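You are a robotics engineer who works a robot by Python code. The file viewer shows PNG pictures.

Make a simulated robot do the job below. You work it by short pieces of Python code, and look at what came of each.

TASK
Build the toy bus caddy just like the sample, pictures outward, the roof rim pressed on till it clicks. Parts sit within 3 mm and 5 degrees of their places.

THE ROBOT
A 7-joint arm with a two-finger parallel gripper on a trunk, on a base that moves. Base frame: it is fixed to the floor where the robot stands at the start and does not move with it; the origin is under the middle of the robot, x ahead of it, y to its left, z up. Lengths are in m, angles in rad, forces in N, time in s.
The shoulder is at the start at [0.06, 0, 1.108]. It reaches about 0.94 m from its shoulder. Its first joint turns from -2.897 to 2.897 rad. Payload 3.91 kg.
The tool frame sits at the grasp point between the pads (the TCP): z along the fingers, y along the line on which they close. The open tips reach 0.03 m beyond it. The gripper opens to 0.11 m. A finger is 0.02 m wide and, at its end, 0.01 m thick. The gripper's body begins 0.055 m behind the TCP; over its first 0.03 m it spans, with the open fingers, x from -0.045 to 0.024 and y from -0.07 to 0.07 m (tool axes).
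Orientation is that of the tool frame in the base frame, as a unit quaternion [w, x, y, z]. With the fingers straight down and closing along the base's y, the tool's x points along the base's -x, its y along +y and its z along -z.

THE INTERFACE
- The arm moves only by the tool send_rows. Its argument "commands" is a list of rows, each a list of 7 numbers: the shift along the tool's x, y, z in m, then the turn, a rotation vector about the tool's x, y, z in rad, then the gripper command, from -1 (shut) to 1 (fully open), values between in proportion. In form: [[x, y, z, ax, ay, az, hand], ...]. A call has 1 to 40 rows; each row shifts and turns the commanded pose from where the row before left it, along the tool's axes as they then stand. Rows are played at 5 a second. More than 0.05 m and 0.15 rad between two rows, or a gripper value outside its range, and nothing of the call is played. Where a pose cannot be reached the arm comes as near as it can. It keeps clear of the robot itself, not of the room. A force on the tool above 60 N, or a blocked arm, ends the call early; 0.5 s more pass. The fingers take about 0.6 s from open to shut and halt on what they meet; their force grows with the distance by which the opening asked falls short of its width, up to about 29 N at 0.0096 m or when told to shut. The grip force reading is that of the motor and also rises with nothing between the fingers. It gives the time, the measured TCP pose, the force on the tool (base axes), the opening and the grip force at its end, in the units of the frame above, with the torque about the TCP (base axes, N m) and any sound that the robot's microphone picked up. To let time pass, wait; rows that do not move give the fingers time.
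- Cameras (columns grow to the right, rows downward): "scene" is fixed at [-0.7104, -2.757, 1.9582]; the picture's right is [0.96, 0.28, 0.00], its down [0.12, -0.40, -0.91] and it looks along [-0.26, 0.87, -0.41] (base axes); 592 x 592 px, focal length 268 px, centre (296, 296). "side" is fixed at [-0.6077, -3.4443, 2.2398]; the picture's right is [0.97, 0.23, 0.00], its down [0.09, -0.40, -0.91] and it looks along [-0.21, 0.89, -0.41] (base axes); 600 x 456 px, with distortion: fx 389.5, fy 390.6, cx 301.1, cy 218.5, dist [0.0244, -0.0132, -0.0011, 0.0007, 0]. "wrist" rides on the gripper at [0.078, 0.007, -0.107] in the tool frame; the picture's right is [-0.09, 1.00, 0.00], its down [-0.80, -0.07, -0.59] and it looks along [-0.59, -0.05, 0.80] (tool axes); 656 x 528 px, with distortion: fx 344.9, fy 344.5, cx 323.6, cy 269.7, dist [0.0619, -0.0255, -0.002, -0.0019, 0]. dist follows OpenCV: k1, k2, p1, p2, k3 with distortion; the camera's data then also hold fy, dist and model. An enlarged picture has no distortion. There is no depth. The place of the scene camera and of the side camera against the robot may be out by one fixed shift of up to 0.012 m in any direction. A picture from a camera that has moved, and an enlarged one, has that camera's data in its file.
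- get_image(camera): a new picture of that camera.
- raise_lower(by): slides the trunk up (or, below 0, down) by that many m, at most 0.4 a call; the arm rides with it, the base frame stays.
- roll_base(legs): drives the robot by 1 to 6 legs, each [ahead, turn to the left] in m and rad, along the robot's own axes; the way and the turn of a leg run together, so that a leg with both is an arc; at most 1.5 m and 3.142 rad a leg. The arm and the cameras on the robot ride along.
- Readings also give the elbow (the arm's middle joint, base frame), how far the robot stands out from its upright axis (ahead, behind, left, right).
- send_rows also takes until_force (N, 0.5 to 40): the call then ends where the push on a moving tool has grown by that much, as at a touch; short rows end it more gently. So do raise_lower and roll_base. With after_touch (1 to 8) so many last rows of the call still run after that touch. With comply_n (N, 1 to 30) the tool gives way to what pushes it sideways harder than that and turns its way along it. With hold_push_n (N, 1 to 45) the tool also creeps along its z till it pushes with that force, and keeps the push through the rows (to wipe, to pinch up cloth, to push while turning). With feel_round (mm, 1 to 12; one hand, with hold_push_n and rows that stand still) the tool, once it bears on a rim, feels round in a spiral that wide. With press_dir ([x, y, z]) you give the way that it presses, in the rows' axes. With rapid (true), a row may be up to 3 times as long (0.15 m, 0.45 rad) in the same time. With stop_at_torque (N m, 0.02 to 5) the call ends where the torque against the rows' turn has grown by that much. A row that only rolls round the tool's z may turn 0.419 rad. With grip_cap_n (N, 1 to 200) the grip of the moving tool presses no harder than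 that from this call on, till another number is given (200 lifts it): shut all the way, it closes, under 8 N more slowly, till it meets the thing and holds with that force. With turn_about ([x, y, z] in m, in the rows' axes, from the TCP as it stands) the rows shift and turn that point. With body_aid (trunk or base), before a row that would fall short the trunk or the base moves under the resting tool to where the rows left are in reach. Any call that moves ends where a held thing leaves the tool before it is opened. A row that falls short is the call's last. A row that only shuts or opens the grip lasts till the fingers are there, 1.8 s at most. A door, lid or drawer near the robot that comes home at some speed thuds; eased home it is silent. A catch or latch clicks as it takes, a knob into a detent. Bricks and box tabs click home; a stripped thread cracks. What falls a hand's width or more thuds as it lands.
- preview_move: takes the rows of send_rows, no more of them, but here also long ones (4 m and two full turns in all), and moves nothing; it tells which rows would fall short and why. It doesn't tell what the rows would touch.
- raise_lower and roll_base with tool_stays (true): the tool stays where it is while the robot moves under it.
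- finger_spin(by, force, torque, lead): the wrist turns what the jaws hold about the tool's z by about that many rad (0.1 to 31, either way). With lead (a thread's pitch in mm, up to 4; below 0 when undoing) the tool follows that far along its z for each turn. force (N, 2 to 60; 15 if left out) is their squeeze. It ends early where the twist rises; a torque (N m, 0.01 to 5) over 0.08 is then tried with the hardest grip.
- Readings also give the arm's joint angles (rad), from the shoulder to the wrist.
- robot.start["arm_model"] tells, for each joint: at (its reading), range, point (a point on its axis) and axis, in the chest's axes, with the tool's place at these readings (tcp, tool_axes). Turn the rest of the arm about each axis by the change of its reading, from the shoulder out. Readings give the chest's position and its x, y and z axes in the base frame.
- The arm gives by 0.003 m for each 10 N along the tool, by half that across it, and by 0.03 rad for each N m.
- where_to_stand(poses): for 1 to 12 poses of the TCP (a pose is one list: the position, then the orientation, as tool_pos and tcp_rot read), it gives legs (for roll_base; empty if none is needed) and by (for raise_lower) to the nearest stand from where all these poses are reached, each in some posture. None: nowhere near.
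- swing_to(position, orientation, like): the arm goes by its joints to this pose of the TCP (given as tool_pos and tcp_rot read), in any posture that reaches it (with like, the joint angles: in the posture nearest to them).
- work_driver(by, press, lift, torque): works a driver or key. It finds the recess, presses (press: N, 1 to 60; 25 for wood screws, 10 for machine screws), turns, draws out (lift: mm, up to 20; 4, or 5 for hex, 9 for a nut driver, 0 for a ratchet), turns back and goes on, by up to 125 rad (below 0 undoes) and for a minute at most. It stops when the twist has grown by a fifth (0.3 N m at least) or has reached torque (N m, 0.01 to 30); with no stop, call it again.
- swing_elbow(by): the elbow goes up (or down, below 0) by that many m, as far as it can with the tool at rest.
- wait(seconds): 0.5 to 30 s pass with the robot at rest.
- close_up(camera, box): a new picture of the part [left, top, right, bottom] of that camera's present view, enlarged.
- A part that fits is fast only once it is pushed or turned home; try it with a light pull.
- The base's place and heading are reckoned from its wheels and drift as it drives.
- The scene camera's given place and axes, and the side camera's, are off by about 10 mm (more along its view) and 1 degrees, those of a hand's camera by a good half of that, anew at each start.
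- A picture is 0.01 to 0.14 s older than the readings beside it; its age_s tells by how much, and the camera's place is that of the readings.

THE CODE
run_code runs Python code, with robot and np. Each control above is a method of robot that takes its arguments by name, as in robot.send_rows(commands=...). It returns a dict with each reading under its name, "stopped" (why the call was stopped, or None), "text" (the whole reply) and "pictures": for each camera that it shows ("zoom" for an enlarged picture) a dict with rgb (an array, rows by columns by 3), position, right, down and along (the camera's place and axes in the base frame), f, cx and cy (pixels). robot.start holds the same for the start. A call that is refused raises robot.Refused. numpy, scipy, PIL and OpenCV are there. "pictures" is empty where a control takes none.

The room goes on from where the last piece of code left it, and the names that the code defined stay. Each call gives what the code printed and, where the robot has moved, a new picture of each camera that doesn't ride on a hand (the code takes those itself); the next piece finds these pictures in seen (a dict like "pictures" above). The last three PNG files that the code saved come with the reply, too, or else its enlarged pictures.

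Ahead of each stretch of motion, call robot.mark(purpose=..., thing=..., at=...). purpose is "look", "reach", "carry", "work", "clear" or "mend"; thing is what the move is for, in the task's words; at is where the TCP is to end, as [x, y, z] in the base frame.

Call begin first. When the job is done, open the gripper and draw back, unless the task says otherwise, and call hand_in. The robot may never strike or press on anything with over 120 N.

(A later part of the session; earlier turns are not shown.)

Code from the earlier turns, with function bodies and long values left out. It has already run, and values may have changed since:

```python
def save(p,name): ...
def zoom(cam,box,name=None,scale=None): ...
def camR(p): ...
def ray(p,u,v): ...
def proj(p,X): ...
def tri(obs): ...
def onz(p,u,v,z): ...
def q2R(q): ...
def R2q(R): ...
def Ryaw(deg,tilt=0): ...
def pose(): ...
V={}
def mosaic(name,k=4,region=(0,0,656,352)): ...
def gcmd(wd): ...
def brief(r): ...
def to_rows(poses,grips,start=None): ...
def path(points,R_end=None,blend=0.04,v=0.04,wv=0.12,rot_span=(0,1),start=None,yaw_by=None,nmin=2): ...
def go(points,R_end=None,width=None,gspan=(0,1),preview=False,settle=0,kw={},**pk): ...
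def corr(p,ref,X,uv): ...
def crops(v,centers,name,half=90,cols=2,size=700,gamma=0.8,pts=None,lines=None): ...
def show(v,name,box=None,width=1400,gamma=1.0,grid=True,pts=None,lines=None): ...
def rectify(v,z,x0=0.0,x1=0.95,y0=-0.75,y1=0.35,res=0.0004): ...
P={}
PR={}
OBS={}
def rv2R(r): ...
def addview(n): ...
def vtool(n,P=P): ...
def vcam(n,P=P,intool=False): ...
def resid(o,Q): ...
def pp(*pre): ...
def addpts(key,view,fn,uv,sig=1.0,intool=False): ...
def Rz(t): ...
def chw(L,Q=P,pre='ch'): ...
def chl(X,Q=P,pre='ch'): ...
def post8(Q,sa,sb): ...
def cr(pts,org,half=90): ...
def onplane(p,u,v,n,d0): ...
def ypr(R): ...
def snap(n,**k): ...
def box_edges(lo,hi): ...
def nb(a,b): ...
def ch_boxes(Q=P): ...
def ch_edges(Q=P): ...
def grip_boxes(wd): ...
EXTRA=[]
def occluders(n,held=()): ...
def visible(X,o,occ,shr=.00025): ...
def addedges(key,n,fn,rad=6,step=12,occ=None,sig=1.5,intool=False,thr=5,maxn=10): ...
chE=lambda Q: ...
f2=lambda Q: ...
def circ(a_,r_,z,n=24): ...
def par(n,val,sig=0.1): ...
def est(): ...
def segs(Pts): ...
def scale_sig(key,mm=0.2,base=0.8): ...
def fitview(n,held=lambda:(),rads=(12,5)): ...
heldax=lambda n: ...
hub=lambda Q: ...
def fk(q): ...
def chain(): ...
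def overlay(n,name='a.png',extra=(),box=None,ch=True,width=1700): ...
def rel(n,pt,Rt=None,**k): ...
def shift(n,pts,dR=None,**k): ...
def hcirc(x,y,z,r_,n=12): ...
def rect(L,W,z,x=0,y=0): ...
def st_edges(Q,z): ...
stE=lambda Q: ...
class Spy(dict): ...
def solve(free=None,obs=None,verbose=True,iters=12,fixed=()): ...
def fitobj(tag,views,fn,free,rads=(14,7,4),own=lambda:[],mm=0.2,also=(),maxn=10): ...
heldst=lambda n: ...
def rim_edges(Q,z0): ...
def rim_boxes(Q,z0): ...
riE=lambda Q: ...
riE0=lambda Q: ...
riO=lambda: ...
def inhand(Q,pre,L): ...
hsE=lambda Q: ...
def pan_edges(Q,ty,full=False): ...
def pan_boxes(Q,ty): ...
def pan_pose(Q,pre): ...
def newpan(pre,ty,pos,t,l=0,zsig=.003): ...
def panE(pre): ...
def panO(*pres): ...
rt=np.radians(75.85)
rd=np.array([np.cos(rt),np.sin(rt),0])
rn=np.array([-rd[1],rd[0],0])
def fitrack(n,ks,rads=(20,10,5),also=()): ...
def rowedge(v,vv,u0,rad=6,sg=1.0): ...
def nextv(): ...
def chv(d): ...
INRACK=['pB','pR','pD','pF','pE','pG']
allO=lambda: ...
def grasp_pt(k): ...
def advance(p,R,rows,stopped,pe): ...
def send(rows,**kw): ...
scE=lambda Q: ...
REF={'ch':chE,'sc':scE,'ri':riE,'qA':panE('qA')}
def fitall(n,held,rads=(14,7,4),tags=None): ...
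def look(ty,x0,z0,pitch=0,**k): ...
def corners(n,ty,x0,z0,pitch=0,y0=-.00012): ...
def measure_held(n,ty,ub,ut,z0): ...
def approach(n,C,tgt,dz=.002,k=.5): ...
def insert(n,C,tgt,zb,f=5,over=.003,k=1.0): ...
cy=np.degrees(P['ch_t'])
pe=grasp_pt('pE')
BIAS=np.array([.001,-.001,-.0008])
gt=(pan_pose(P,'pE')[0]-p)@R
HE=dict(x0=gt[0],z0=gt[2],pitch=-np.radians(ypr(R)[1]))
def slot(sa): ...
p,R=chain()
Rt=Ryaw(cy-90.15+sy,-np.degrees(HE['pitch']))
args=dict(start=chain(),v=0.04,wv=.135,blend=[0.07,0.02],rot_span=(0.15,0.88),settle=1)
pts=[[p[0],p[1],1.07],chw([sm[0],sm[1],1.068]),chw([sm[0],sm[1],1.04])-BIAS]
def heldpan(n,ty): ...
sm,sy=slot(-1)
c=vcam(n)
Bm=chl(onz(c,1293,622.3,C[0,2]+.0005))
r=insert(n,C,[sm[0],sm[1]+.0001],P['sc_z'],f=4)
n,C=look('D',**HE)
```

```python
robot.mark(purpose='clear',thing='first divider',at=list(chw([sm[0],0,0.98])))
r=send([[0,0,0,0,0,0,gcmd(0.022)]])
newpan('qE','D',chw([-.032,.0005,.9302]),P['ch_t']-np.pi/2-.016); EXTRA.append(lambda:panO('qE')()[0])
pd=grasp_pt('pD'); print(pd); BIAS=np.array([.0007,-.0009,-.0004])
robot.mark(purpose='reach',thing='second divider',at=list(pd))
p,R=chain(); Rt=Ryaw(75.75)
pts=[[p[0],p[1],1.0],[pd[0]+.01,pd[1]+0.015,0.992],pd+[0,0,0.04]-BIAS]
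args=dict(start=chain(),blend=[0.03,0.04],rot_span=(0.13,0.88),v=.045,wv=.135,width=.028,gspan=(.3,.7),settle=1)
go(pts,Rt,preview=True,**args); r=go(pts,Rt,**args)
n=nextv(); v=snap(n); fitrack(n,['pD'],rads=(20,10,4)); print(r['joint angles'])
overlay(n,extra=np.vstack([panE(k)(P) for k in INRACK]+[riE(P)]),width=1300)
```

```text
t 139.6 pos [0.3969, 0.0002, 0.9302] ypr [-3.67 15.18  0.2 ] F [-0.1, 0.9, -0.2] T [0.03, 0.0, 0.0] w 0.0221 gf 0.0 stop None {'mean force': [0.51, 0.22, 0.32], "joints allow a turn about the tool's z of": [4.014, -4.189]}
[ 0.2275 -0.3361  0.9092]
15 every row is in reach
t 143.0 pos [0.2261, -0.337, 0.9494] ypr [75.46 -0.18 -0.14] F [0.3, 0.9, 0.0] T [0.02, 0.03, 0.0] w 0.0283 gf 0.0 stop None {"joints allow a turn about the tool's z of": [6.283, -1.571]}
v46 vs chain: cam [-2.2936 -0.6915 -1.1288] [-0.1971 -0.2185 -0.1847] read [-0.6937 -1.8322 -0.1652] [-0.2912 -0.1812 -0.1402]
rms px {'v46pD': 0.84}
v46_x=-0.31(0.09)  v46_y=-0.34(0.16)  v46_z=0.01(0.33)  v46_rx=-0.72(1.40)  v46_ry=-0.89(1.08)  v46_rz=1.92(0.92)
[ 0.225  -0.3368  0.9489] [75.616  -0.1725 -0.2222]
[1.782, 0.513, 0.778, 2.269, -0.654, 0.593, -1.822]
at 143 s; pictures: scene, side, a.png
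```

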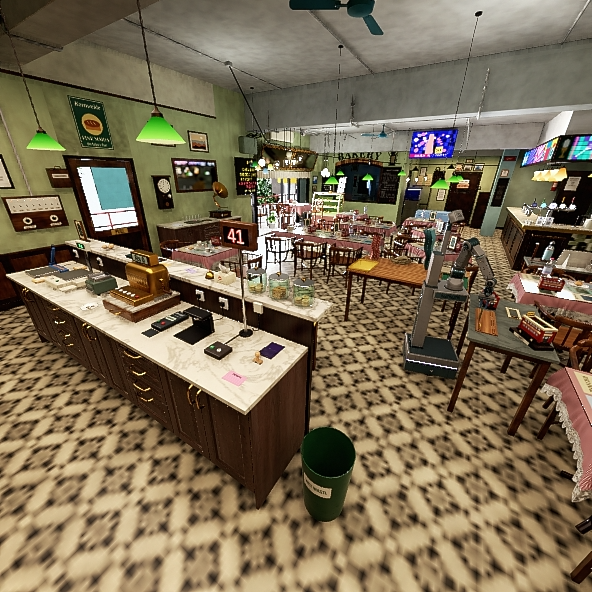

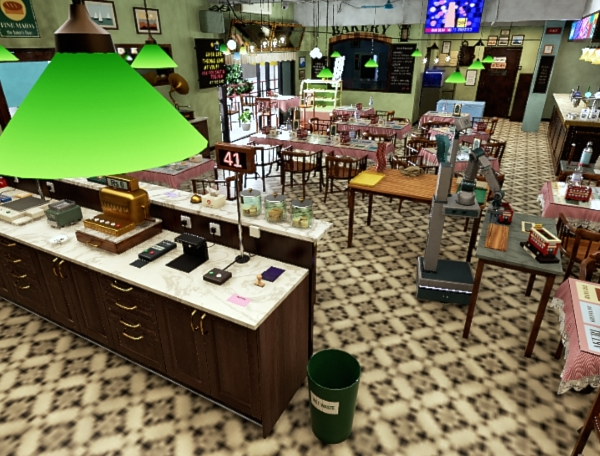

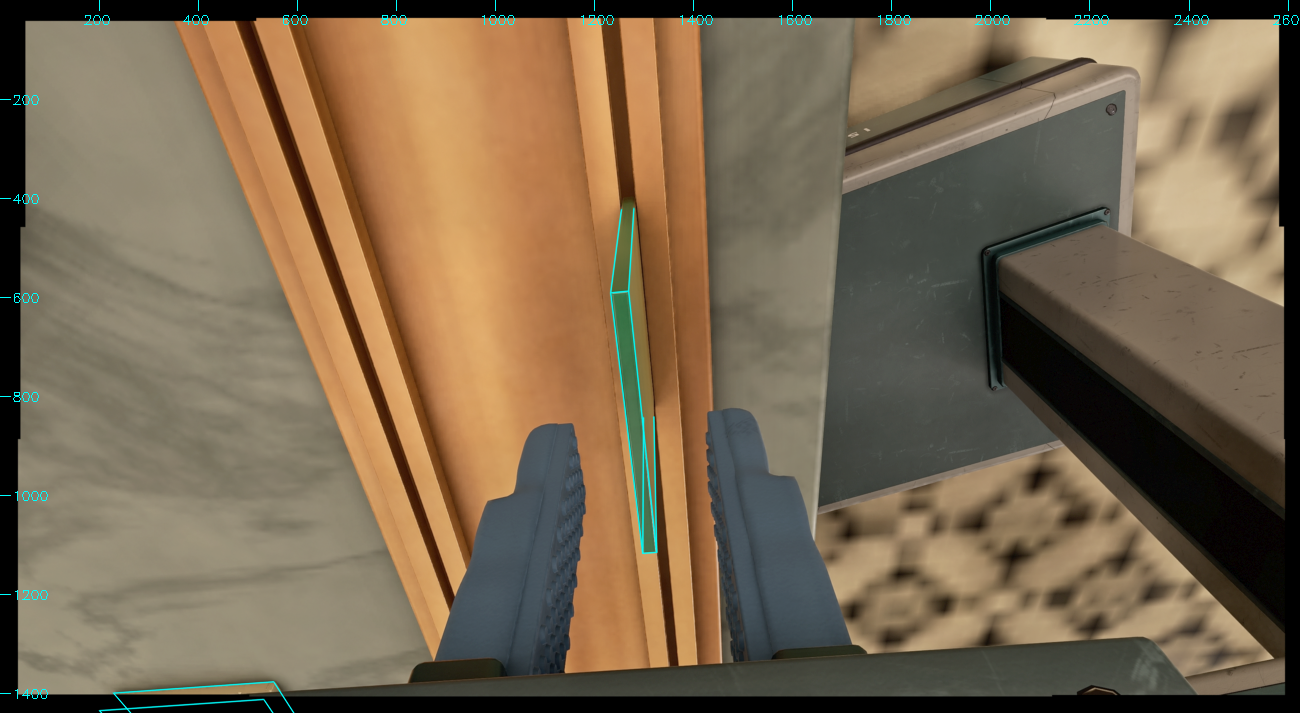

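```python
r=shift(n,pd-[.0006,0,0],v=0.012,width=0.016,settle=1)
r=send([[0,0,0,0,0,0,-1]])
assert 0.002<r['grip_width']<0.005
INRACK.remove('pD')
p,R=est(); gt=(pan_pose(P,'pD')[0]-p)@R; print('top in tool',gt*1e3,ypr(R)); HD=dict(x0=gt[0],z0=gt[2]+.0004,pitch=-np.radians(ypr(R)[1]))
sm,sy=slot(1)
robot.mark(purpose='carry',thing='second divider',at=list(chw([sm[0],sm[1],0.93])))
p,R=chain(); Rt=Ryaw(cy-90.1+sy,-np.degrees(HD['pitch']))
args=dict(start=chain(),v=0.04,wv=.135,blend=[0.08,0.025],rot_span=(0.15,0.88),settle=1)
pts=[[p[0],p[1],1.07],chw([sm[0],sm[1],1.068]),chw([sm[0],sm[1],1.04])-BIAS]
go(pts,Rt,preview=True,**args)
```

```text
t 144.6 pos [0.2278, -0.3356, 0.9081] ypr [75.37 -0.18 -0.14] F [-0.4, 0.7, -0.1] T [-0.02, 0.0, 0.0] w 0.0152 gf 0.1 stop None {"joints allow a turn about the tool's z of": [6.283, -1.571]}
t 145.2 pos [0.2278, -0.3356, 0.9082] ypr [75.37 -0.18 -0.14] F [0.6, 0.5, 0.7] T [0.01, -0.01, 0.0] w 0.0034 gf 29.0 stop None {'mean force': [0.25, 0.43, 0.12], "joints allow a turn about the tool's z of": [6.283, -1.571]}
top in tool [ 0.6222 -0.1666 -0.9339] [75.4026 -0.1735 -0.1699]
slot [[ 32.5558  36.5268 930.1843]
 [ 31.6224 -37.0955 930.0525]] yaw -0.7263446780052427
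17 every row is in reach
at 145 s; pictures: scene, side
```

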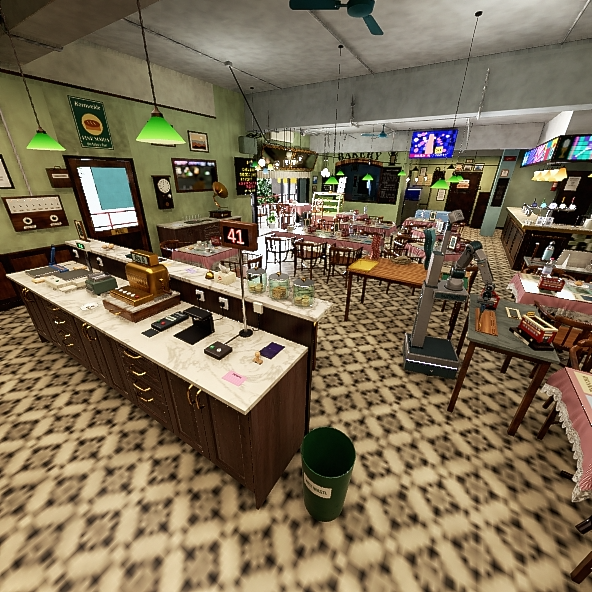

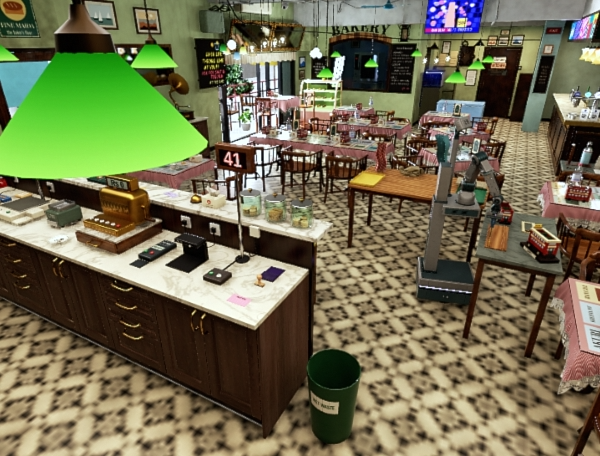

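```python
r=go(pts,Rt,**args)
n,C=look('D',**HD); crops(V[n],[(1275,440),(1270,740)],'b.png',half=70)
```

```text
t 149.2 pos [0.3983, 0.0629, 1.0411] ypr [-3.09 -0.34  0.12] F [0.0, -0.1, -0.1] T [0.02, -0.02, 0.0] w 0.0034 gf 28.8 stop None {"joints allow a turn about the tool's z of": [4.014, -3.142]}
v47 vs chain: cam [ 1.3174 -0.1993  1.2074] [ 0.2799 -0.1879  0.0363] read [ 0.2644 -1.5303  0.7   ] [ 0.1597 -0.167   0.1238]
rms px {'v47ch': 0.8, 'v47sc': 0.25, 'v47ri': 0.19, 'v47qA': 1.03, 'v47qB': 1.55}
v47_x=0.04(0.04)  v47_y=-0.07(0.05)  v47_z=-0.71(0.06)  v47_rx=0.29(0.28)  v47_ry=0.80(0.27)  v47_rz=0.67(0.16)
vs chain [-0.8968 -0.872   0.2387] [ 0.258  -0.131   0.0944]
bottom corners [ 32.4599  35.4561 944.5884] [ 31.7483 -35.4861 944.7506] mid [ 32.1041  -0.015  944.6695] top mid [  31.9474    0.2072 1041.1691] ypr [-90.575   -0.3045   0.0944]
v47 [1.716, -0.689, 1.564, 2.293, 0.836, 1.035, -0.609]
at 149 s; pictures: scene, side, a.png, b.png
```

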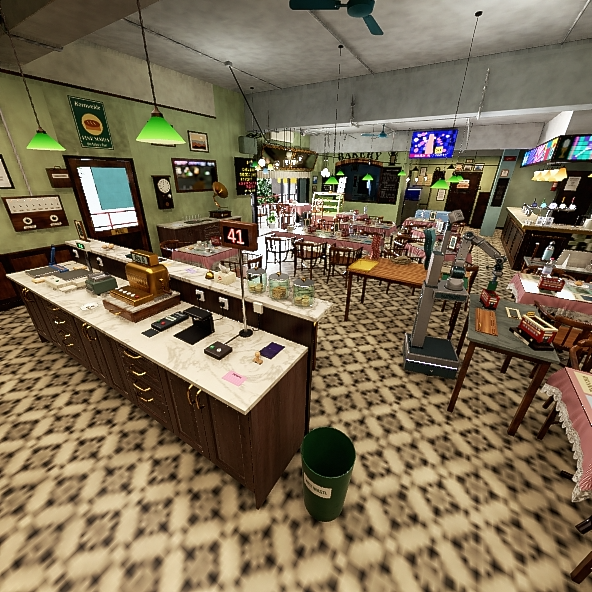

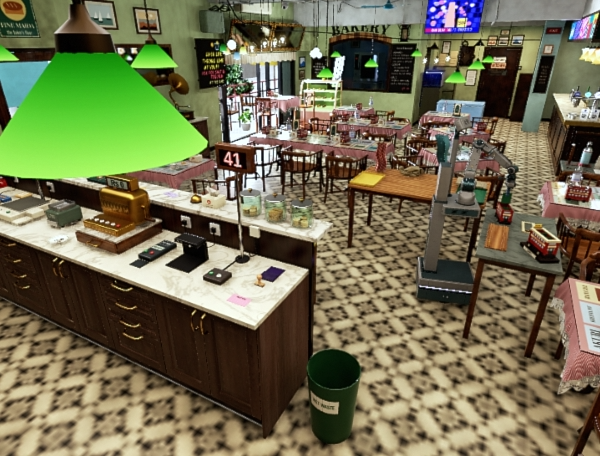

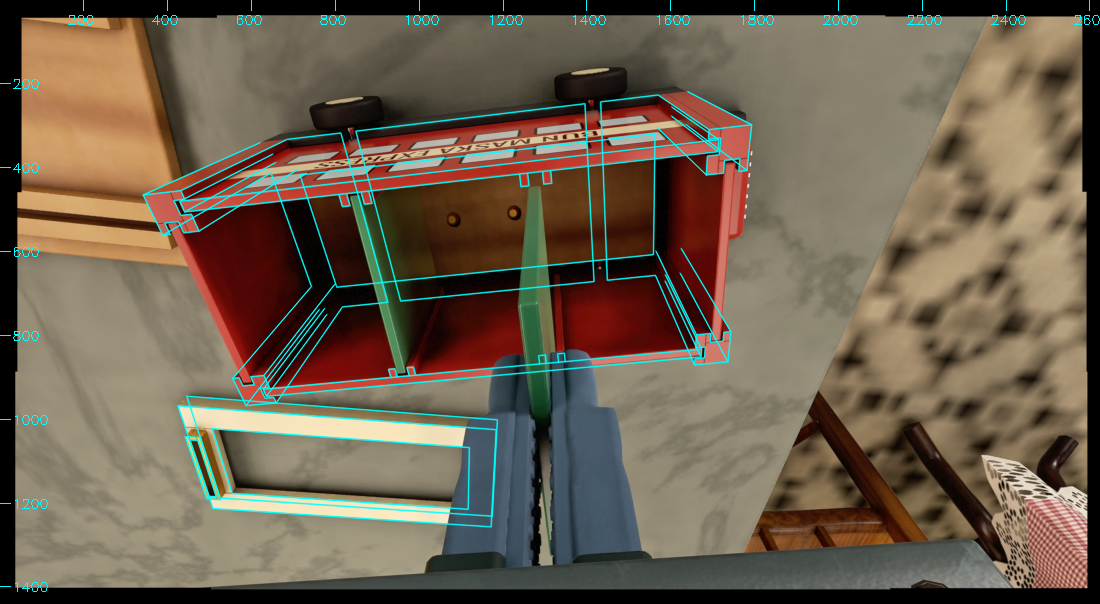

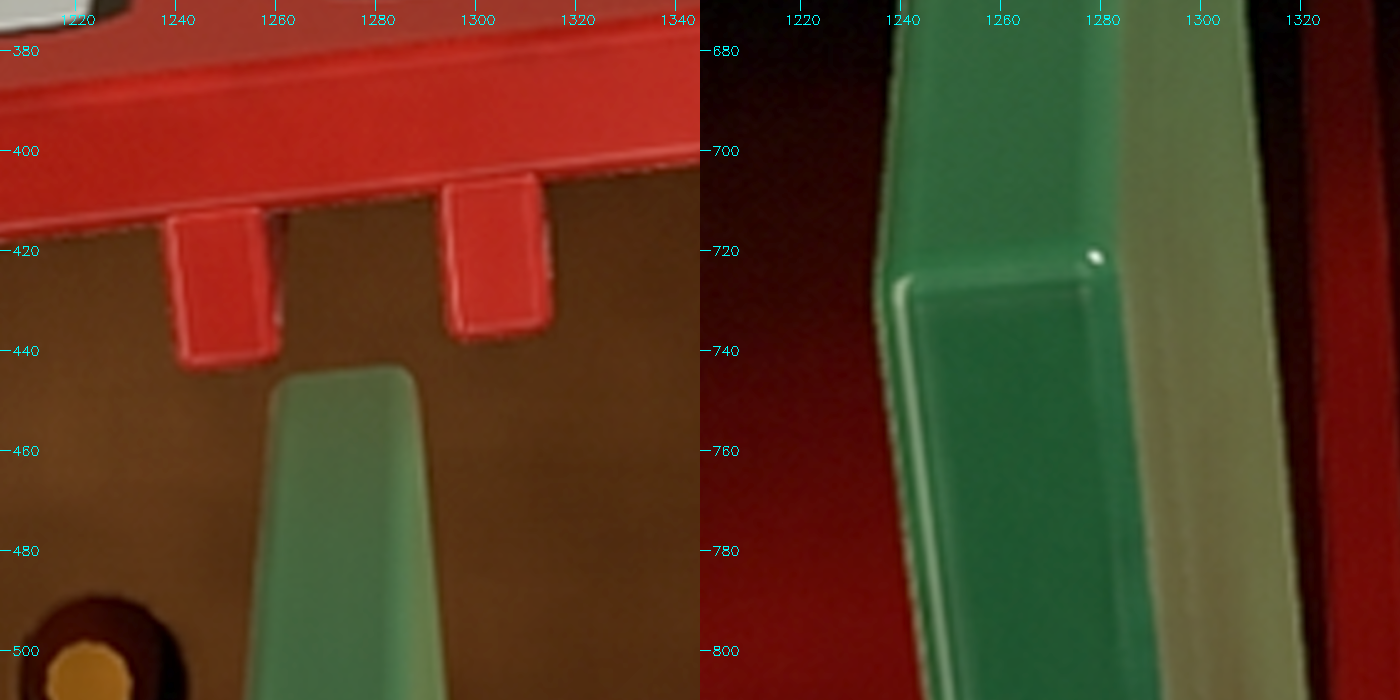

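```python
print(r['elbow']); solve(['qA_','qB_',n+'_'],[n+k for k in REF]+['v45qA','v45qB'],verbose=False)
sm,sy=slot(1); C=corners(n,'D',**HD); c=vcam(n)
Bm=chl(onz(c,1273.7,443.8,C[0,2]+.0005)); print('seen bottom corner',Bm*1e3,'slot seen',chl(onz(c,1275.5,409.5,.930))*1e3)
HD['x0']+=Bm[1]-C[0,1]; C=corners(n,'D',**HD)
r=approach(n,C,[sm[0],sm[1]+.0001,.9302],k=0)
n,C=look('D',**HD); crops(V[n],[(1275,440)],'b.png',half=60,cols=1)
```

```text
[0.1323, 0.2355, 1.4028]
slot [[ 32.5093  36.5521 930.2854]
 [ 31.254  -36.913  929.9574]] yaw -0.9789392621465519
bottom corners [ 32.4349  35.4653 944.5638] [ 31.7286 -35.4769 944.7312] mid [ 32.0817  -0.0058 944.6475] top mid [  31.9212    0.2234 1041.1471] ypr [-90.5708  -0.3086   0.0966]
seen bottom corner [ 32.3215  35.4309 945.0638] slot seen [ 32.5615  36.7324 930.    ]
bottom corners [ 32.4346  35.4309 944.564 ] [ 31.7282 -35.5113 944.7314] mid [ 32.0814  -0.0402 944.6477] top mid [  31.9209    0.189  1041.1473] ypr [-90.5708  -0.3086   0.0966]
move [ -0.1997  -0.0402 -12.4477]
t 150.7 pos [0.399, 0.0638, 1.0276] ypr [-3.09 -0.23 -0.11] F [1.1, 0.9, 0.0] T [-0.01, -0.01, 0.01] w 0.0034 gf 29.1 stop None {"joints allow a turn about the tool's z of": [4.014, -2.967]}
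v48 vs chain: cam [ 1.1977 -1.6398  0.1925] [ 0.3354 -0.077   0.1281] read [ 0.9327 -0.429  -0.3523] [ 0.1603 -0.0586 -0.1083]
rms px {'v48ch': 0.78, 'v48sc': 0.34, 'v48ri': 0.19, 'v48qA': 1.01, 'v48qB': 0.98}
v48_x=-0.41(0.04)  v48_y=-0.24(0.05)  v48_z=-0.11(0.05)  v48_rx=1.19(0.26)  v48_ry=-1.04(0.27)  v48_rz=0.04(0.16)
vs chain [-1.2459 -0.7084 -0.1883] [ 0.25   -0.1236  0.081 ]
bottom corners [ 31.8934  35.5576 931.7184] [ 31.1719 -35.3845 931.8715] mid [ 31.5326   0.0865 931.795 ] top mid [  31.3984    0.2961 1028.2947] ypr [-90.583   -0.2971   0.081 ]
v48 [1.742, -0.695, 1.609, 2.309, 0.864, 1.004, -0.627]
at 151 s; pictures: scene, side, a.png, b.png
```

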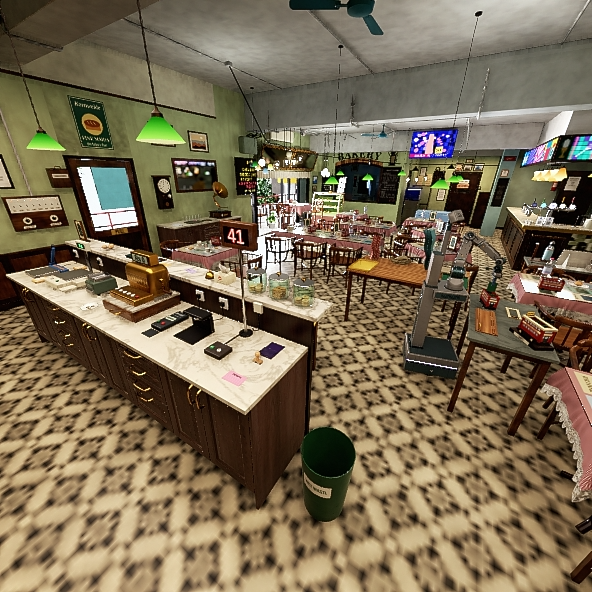

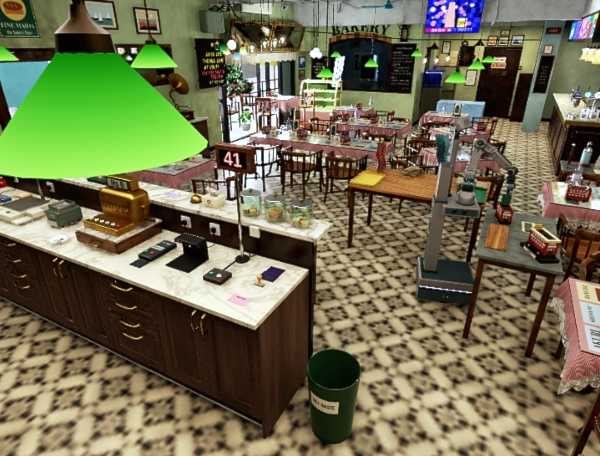

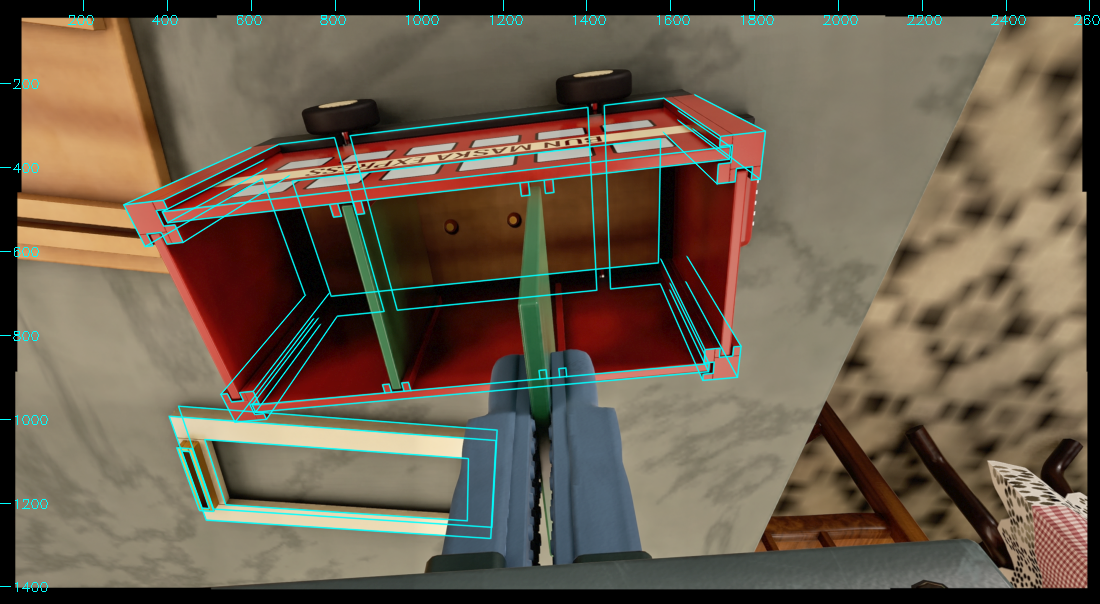

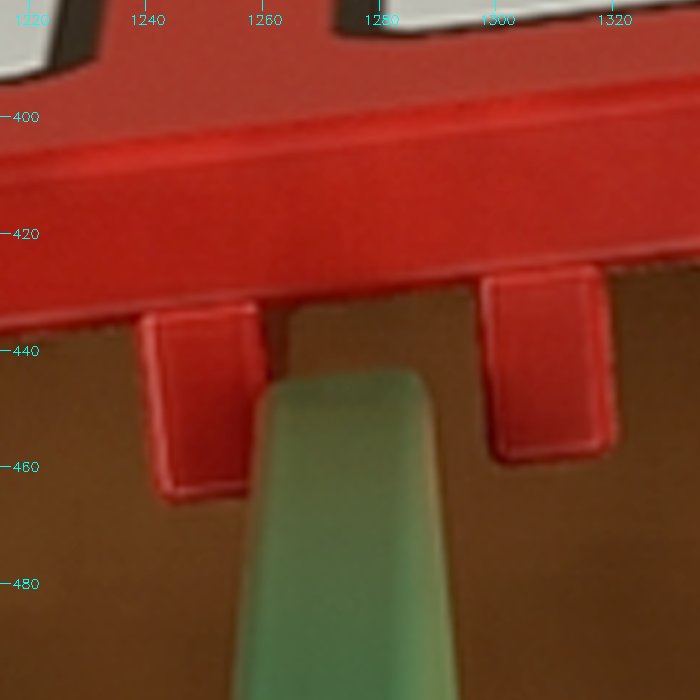

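```python
p,R=vtool(n); shift(n,p+[0,0,-.1],v=.005,preview=True)
r=insert(n,C,[sm[0]+.00014,sm[1]+.0001],P['sc_z'],f=4)
n,C=look('D',**HD); print(r['elbow'])
```

```text
22 every row is in reach
corr [ 0.489  -0.1669  0.    ] depth 0.10080541373415564
t 156.4 pos [0.3982, 0.064, 0.9292] ypr [-2.98 -0.22  0.23] F [-0.4, 0.4, 1.7] T [-0.02, 0.04, 0.02] w 0.0034 gf 28.6 stop stopped in row 26: the force on the tool changed by as much as was asked; the commanded pose now lies on the row's line, as far along as the tool got {"joints allow a turn about the tool's z of": [4.014, -2.618], 'stopped in row 26': "the force on the tool changed by as much as was asked; the commanded pose now lies on the row's line, as far along as the tool got"}
v49 vs chain: cam [0.1829 0.0686 0.664 ] [ 0.2795 -0.1277  0.0059] read [-0.0547 -0.7106 -0.664 ] [ 0.2741 -0.0496  0.235 ]
rms px {'v49ch': 0.85, 'v49sc': 0.9, 'v49qA': 1.61}
v49_x=0.37(0.03)  v49_y=-0.84(0.04)  v49_z=0.07(0.07)  v49_rx=0.36(0.72)  v49_ry=-0.73(0.47)  v49_rz=-0.24(0.27)
vs chain [-1.1406 -0.4836  0.0731] [ 0.2627 -0.1291  0.1434]
bottom corners [ 32.5841  35.6053 833.8882] [ 31.8785 -35.337  834.0481] mid [ 32.2313   0.1342 833.9682] top mid [ 31.992    0.3541 930.4676] ypr [-90.5703  -0.3026   0.1434]
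v49 [1.974, -0.791, 1.953, 2.374, 1.152, 0.806, -0.827]
[0.2024, 0.2461, 1.3644]
at 156 s; pictures: scene, side, a.png
```

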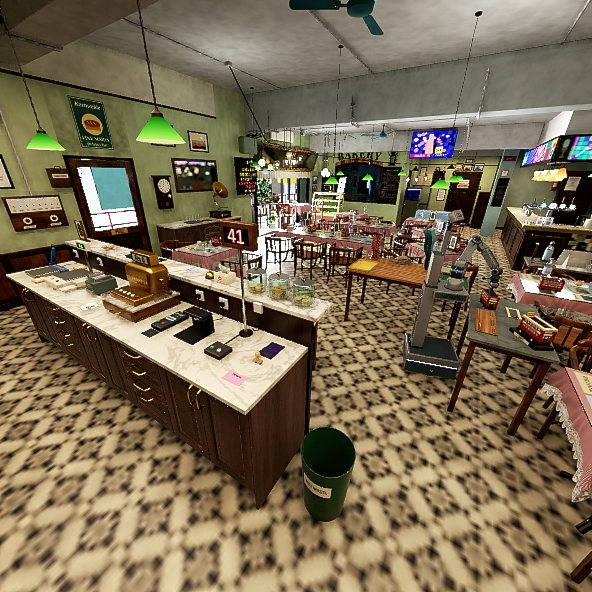

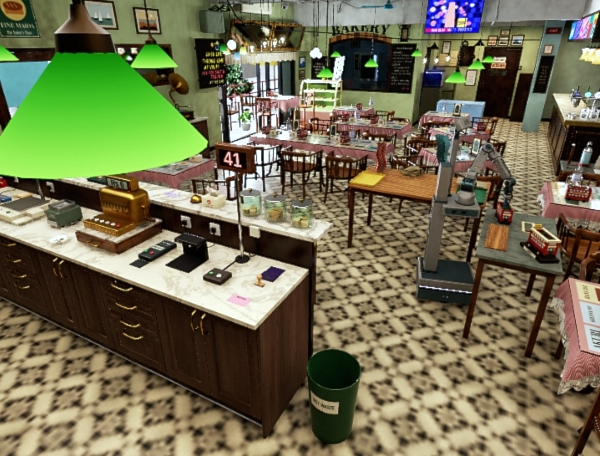

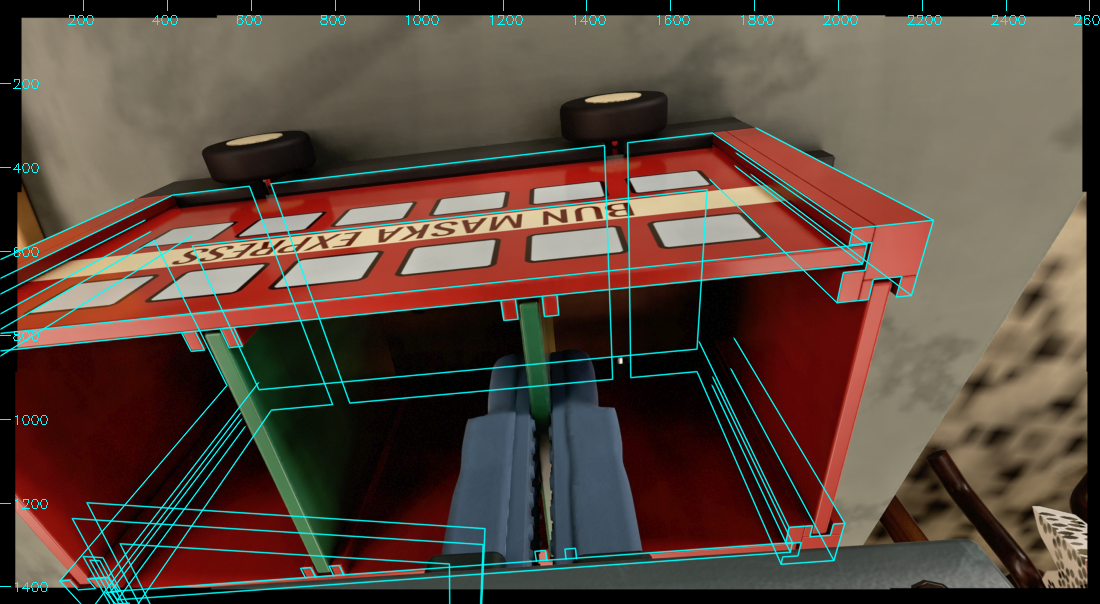

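```python
robot.mark(purpose='clear',thing='second divider',at=list(chw([sm[0],0,0.98])))
r=send([[0,0,0,0,0,0,gcmd(0.024)]])
newpan('qD','D',chw([.032,.0003,.9302]),P['ch_t']-np.pi/2-.012); EXTRA.append(lambda:panO('qD')()[0])
for k in ('qD','qE','qF','qR'): par(k+'_l',0,.005); PR[k+'_z']=(.9301,.0003)
n=nextv(); v=snap(n); fitall(n,lambda:[],rads=(8,5,4))
fitobj('qD',[n],panE('qD'),['qD_'],rads=(8,5,4)); fitobj('qE',['v47','v48',n],panE('qE'),['qE_'],rads=(6,4,3))
fitobj('qF',['v47','v48',n],panE('qF'),['qF_'],rads=(6,4,3)); fitobj('qR',['v44','v47','v48'],panE('qR'),['qR_'],rads=(6,4,3))
for k in ('qD','qE','qF','qR'): REF[k]=panE(k)
c=vcam('v41'); s13=2624/1300
rp=np.array([onz(c,u*s13,vv*s13,.8215) for u,vv in [(615,275),(641,273),(656,271),(682,269),(906,248),(935,245),(950,244),(978,242)]]); print((rp-rp[0])@rn*1e3,(rp-rp[0])@rd*1e3)
par('rk_x',rp[0,0]);par('rk_y',rp[0,1]);par('rk_t',rt);par('rk_z',.8215,.002)
for i in range(1,8): par('rk_b%d'%i,(rp[i]-rp[0])@rn)
def rkE(Q):
    b=[0]+[Q['rk_b%d'%i] for i in range(1,8)]; z=Q['rk_z']; E=[]
    for x in b: E+=[[[-.002-.11*j,x,z],[-.112-.11*j,x,z]] for j in range(4)]
    E+=[[[0,b[i],z],[0,b[i+1],z]] for i in (0,2,4,6)]
    return chw(np.array(E),Q,'rk')
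fitobj('rk',['v41','v43','v44','v45','v47','v48','v38','v39','v40'],rkE,['rk_'],rads=(7,4,3),own=panO('pD','pE'),mm=.3,maxn=6)
REF['rk']=rkE; solve(verbose=False); pp('he','rk','ch','ri','rd')
for k in ('qA','qB','qF','qR','qD','qE'): print(k,chl(pan_pose(P,k)[0])*1e3,np.degrees(P[k+'_t']-P['ch_t']))
overlay(n,extra=np.vstack([f(P) for t,f in REF.items() if t!='ch']),width=1300)
gr=chw([.018,0,.8325],P,'ri'); print(gr); p,R=chain(); Rt=Ryaw(np.degrees(P['ri_t'])+180)
go([[p[0],p[1],1.0],[gr[0]-.01,gr[1]+.01,.99],gr],Rt,preview=True,start=chain(),blend=[0.03,0.06],rot_span=(0.13,0.85),v=.045,wv=.135)
```

```text
t 157.0 pos [0.3982, 0.0641, 0.9291] ypr [-3.09 -0.11  0.12] F [-0.3, -0.4, 0.4] T [0.01, 0.02, 0.01] w 0.024 gf 0.3 stop None {'mean force': [0.33, 0.47, 0.33], "joints allow a turn about the tool's z of": [4.014, -2.618]}
v50 vs chain: cam [0.1413 0.2396 0.5364] [ 0.2704 -0.1069 -0.0041] read [-0.0547 -0.6106 -0.764 ] [0.1599 0.062  0.1176]
rms px {'v50ch': 1.26, 'v50sc': 0.4, 'v50qA': 1.32}
v50_x=0.26(0.04)  v50_y=-0.69(0.05)  v50_z=0.39(0.08)  v50_rx=2.19(0.74)  v50_ry=-1.37(0.47)  v50_rz=0.79(0.29)
vs chain [-0.8631 -0.3388  0.275 ] [ 0.2597 -0.094   0.1864]
rms px {'v50qD': 2.02}
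rms px {'v47qE': 1.15, 'v48qE': 1.2, 'v50qE': 1.55}
rms px {'v47qF': 0.98, 'v48qF': 0.92, 'v50qF': 1.86}
rms px {'v44qR': 0.47, 'v47qR': 0.24, 'v48qR': 0.28}
[   0.       -9.055   -14.285   -23.2779  -99.2051 -108.8179 -113.783  -123.0191] [ 0.     -0.176  -0.005  -0.1804 -0.4724 -0.421  -0.5677 -0.799 ]
rms px {'v41rk': 1.11, 'v43rk': 0.46, 'v44rk': 0.37, 'v45rk': 0.91, 'v47rk': 0.64, 'v48rk': 0.74, 'v38rk': 0.68, 'v39rk': 0.83, 'v40rk': 0.35}
he_x=0.81(0.09)  he_y=0.35(0.07)  he_z=0.52(0.16)  he_rx=1.45(0.26)  he_ry=-5.59(0.29)  he_rz=3.74(0.40)  he_f=-1.76(0.30)
rk_x=271.55(0.16)  rk_y=-115.02(0.13)  rk_t=1320.66(0.49)  rk_z=820.96(0.28)  rk_b1=-10.70(0.15)  rk_b2=-15.76(0.15)  rk_b3=-25.02(0.15)  rk_b4=-99.76(0.17)  rk_b5=-110.76(0.17)  rk_b6=-115.82(0.18)  rk_b7=-124.97(0.18)
ch_x=397.10(0.08)  ch_y=31.55(0.08)  ch_t=1528.43(0.37)
ri_x=565.67(0.12)  ri_y=-108.60(0.10)  ri_t=-1808.17(0.42)
rd_L=108.79(0.04)  rd_W=47.73(0.03)  rd_l=90.16(0.04)  rd_w=30.25(0.02)  rd_h=12.43(0.05)  rd_hh=9.23(0.04)  rd_ha=99.54(0.05)  rd_ho=5.12(0.02)  rd_hi=2.60(0.02)  rd_hL=28.80(0.06)  rd_hl=26.14(0.08)
qA [  0.4637  38.513  930.1232] 0.026767070132948895
qB [ -0.5265 -38.8849 930.1017] 179.90823713638068
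qF [ 99.0791   0.4937 930.8082] -89.90607739936894
qR [-100.0022    0.1483  930.0801] 89.96715969971068
qD [ 31.9894   0.1697 930.174 ] -90.40570341291895
qE [-32.3164  -0.0339 929.4992] -91.21608154290404
[ 0.5614 -0.1261  0.8325]
15 every row is in reach
at 157 s; pictures: scene, side, a.png
```

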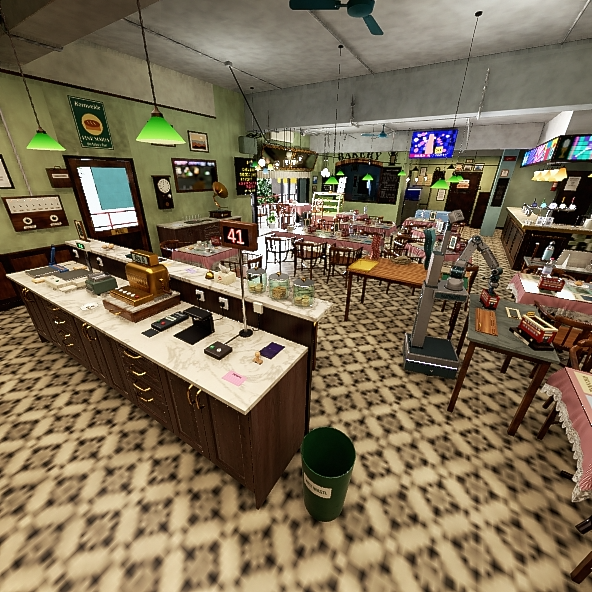

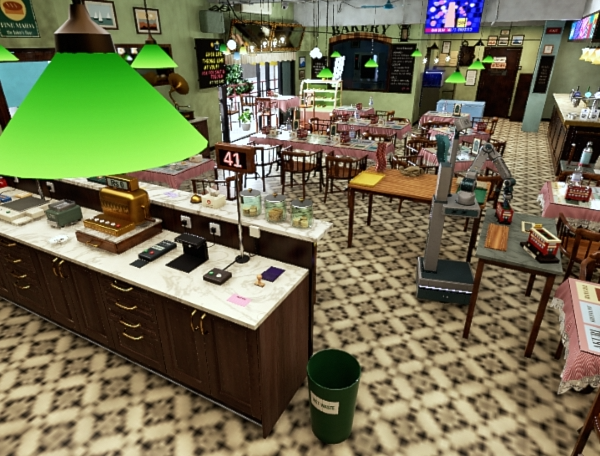

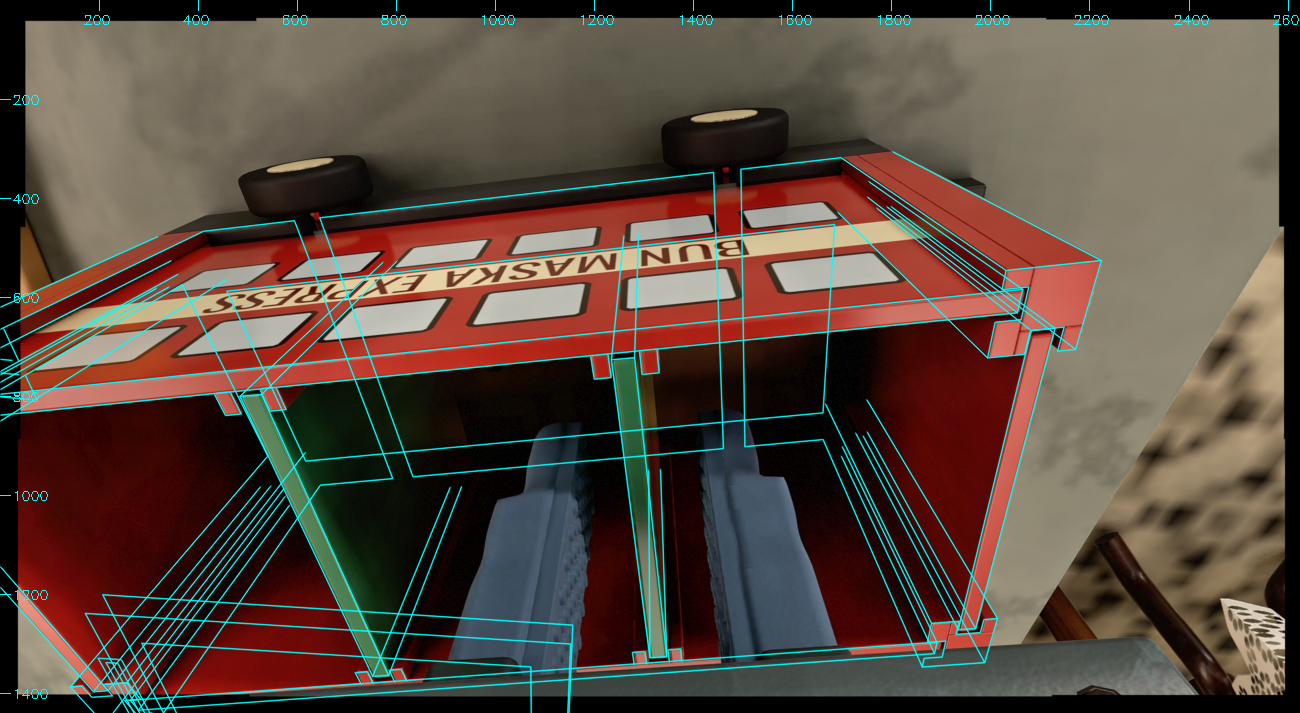

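```python
robot.mark(purpose='reach',thing='roof rim',at=list(gr))
p,R=chain(); Rt=Ryaw(np.degrees(P['ri_t'])+180)
r=go([[p[0],p[1],1.0],[gr[0]-.012,gr[1]+.015,.985],gr+[0,0,.035]-BIAS],Rt,start=chain(),blend=[0.03,0.07],rot_span=(0.13,0.88),v=.042,wv=.135,width=.11,gspan=(.25,.7),settle=1)
n=nextv(); v=snap(n); fitobj('ri',[n],riE,[n+'_'],rads=(20,10,5),own=riO,mm=.3); fitall(n,lambda:[],rads=(6,4)); print(r['joint angles'],r['elbow'])
overlay(n,extra=np.vstack([f(P) for t,f in REF.items() if t!='ch']),width=1300)
```

```text
t 160.4 pos [0.5635, -0.1266, 0.8684] ypr [76.77 -0.18 -0.14] F [-0.6, 0.2, -0.6] T [0.0, 0.01, -0.01] w 0.11 gf 0.0 stop None {"joints allow a turn about the tool's z of": [5.411, -0.698]}
v51 vs chain: cam [-0.0023 -1.1717 -0.3011] [ 0.2965 -0.0453 -0.1822] read [ 2.7669 -1.4061  0.5   ] [ 0.3656 -0.1796 -0.1423]
rms px {'v51ri': 1.45}
rms px {'v51ch': 0.81, 'v51ri': 1.37}
v51_x=0.34(0.07)  v51_y=0.50(0.07)  v51_z=-0.54(0.12)  v51_rx=0.77(1.20)  v51_ry=1.19(1.06)  v51_rz=-0.84(0.38)
vs chain [-0.7115 -1.7584 -0.444 ] [ 0.2826 -0.14   -0.0858]
[2.698, -1.122, 2.126, 1.778, 1.171, 0.983, -2.423] [0.3918, 0.1212, 1.2547]
at 160 s; pictures: scene, side, a.png
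```

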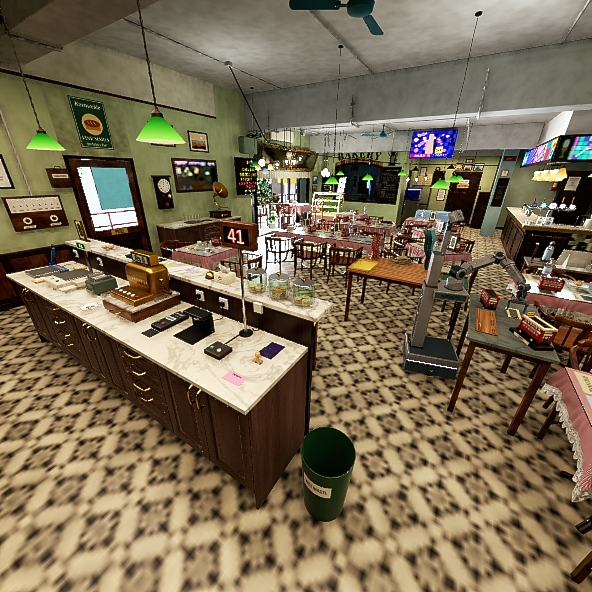

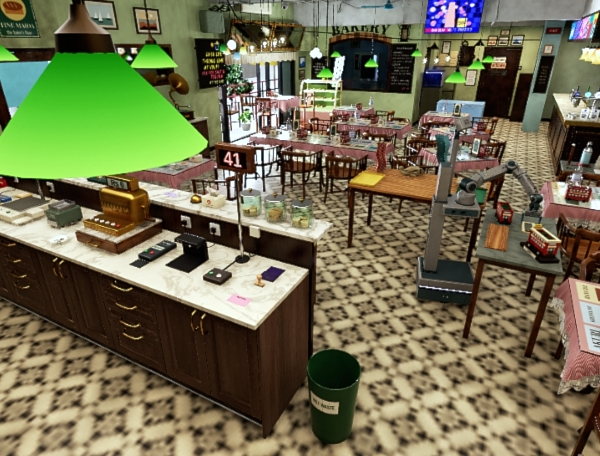

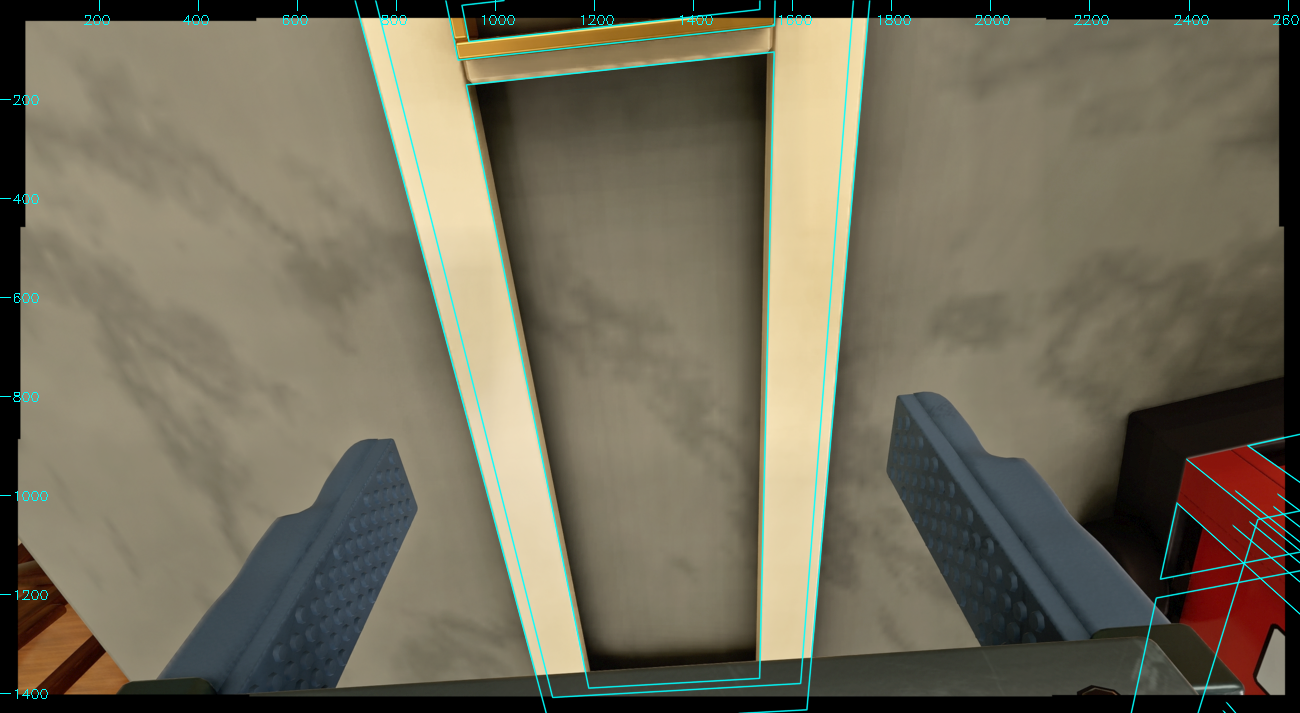

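```python
gr=chw([.018,0,.8322],P,'ri')
r=shift(n,gr,v=0.010,settle=1)
r=send([[0,0,0,0,0,0,-1]])
n=nextv(); v=snap(n); fitall(n,lambda:[],rads=(14,7,4),tags=['ri']); p,R=vtool(n); print(ypr(R),(chw([0,0,P['z0']],P,'ri')-p)@R*1e3); nRim=n
overlay(n,extra=riE(P),width=1100)
cy=np.degrees(P['ch_t']); p,R=chain(); Rt=Ryaw(cy-180.1,ypr(vtool(n)[1])[1])
pts=[[p[0],p[1],1.015],chw([.018,0,1.005]),chw([.018,0,.976])-BIAS]
args=dict(start=chain(),v=0.036,wv=.135,blend=[0.04,0.02],rot_span=(0.3,0.93),settle=1,yaw_by=cy-180.1-ypr(R)[0])
go(pts,Rt,preview=True,**args)
for pp_,RR in path(pts,Rt,**{k:x for k,x in args.items() if k!='settle'}):
    cs=chl(np.array([[x,y,.033] for x in np.linspace(-.127,.091,12) for y in (-.065,.065)])@RR.T+pp_); print(np.round(pp_,3),round(ypr(RR)[0]),'gap xy %.3f z %.3f'%(np.max(np.abs(cs[:,:2])-[.105,.044],1).min(),cs[:,2].min()-.931))
```

```text
t 161.7 pos [0.5602, -0.1253, 0.8327] ypr [76.6  -0.04 -0.32] F [-0.1, -0.5, 0.2] T [-0.04, -0.01, 0.01] w 0.11 gf 0.1 stop None {"joints allow a turn about the tool's z of": [5.411, -0.698]}
t 162.7 pos [0.5603, -0.1252, 0.8327] ypr [76.68 -0.04 -0.32] F [-1.4, 0.5, -0.9] T [0.0, -0.03, 0.03] w 0.0957 gf 28.9 stop None {'mean force': [-0.02, -0.24, 0.28], "joints allow a turn about the tool's z of": [5.411, -0.698]}
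v52 vs chain: cam [-0.4737 -0.0287  1.1981] [ 0.3156 -0.0713 -0.2456] read [0.5936 0.1086 0.056 ] [ 0.2756 -0.0376 -0.3221]
rms px {'v52ri': 2.27}
v52_x=0.50(0.08)  v52_y=-0.37(0.05)  v52_z=1.67(0.17)  v52_rx=-0.92(1.40)  v52_ry=0.36(1.45)  v52_rz=0.28(0.87)
vs chain [-0.3049 -0.5756  2.2995] [ 0.3117  0.0017 -0.2758]
[76.7113  0.0017 -0.2758] [-17.8244  -1.1695  34.6346]
28 every row is in reach
[ 0.56  -0.125  0.849] 76 gap xy 0.059 z -0.115
[ 0.56  -0.125  0.879] 76 gap xy 0.059 z -0.085
[ 0.56  -0.125  0.914] 76 gap xy 0.059 z -0.050
[ 0.56  -0.125  0.95 ] 76 gap xy 0.059 z -0.014
[ 0.56  -0.125  0.975] 71 gap xy 0.057 z 0.011
[ 0.558 -0.124  0.992] 63 gap xy 0.051 z 0.028
[ 0.553 -0.119  1.004] 56 gap xy 0.047 z 0.040
[ 0.546 -0.111  1.011] 48 gap xy 0.029 z 0.047
[ 0.539 -0.103  1.013] 41 gap xy 0.021 z 0.049
[ 0.531 -0.095  1.013] 33 gap xy 0.004 z 0.049
[ 0.524 -0.087  1.013] 25 gap xy -0.007 z 0.049
[ 0.517 -0.079  1.012] 18 gap xy -0.027 z 0.048
[ 0.51  -0.072  1.012] 10 gap xy -0.029 z 0.048
[ 0.504 -0.065  1.012] 2 gap xy -0.030 z 0.048
[ 0.497 -0.058  1.011] -5 gap xy -0.028 z 0.047
[ 0.491 -0.051  1.011] -13 gap xy -0.025 z 0.047
[ 0.484 -0.043  1.01 ] -20 gap xy -0.021 z 0.046
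[ 0.477 -0.036  1.01 ] -28 gap xy -0.017 z 0.046
[ 0.47  -0.029  1.009] -36 gap xy -0.025 z 0.045
[ 0.463 -0.021  1.009] -43 gap xy -0.031 z 0.045
[ 0.456 -0.013  1.009] -51 gap xy -0.035 z 0.045
[ 0.449 -0.005  1.008] -59 gap xy -0.037 z 0.044
[0.441 0.003 1.008] -66 gap xy -0.034 z 0.044
[0.432 0.013 1.007] -74 gap xy -0.027 z 0.043
[0.422 0.023 1.006] -81 gap xy -0.018 z 0.042
[0.41  0.036 1.006] -89 gap xy 0.002 z 0.042
[0.398 0.049 0.992] -93 gap xy 0.021 z 0.028
[0.397 0.05  0.976] -93 gap xy 0.020 z 0.012
at 163 s; pictures: scene, side, a.png
```

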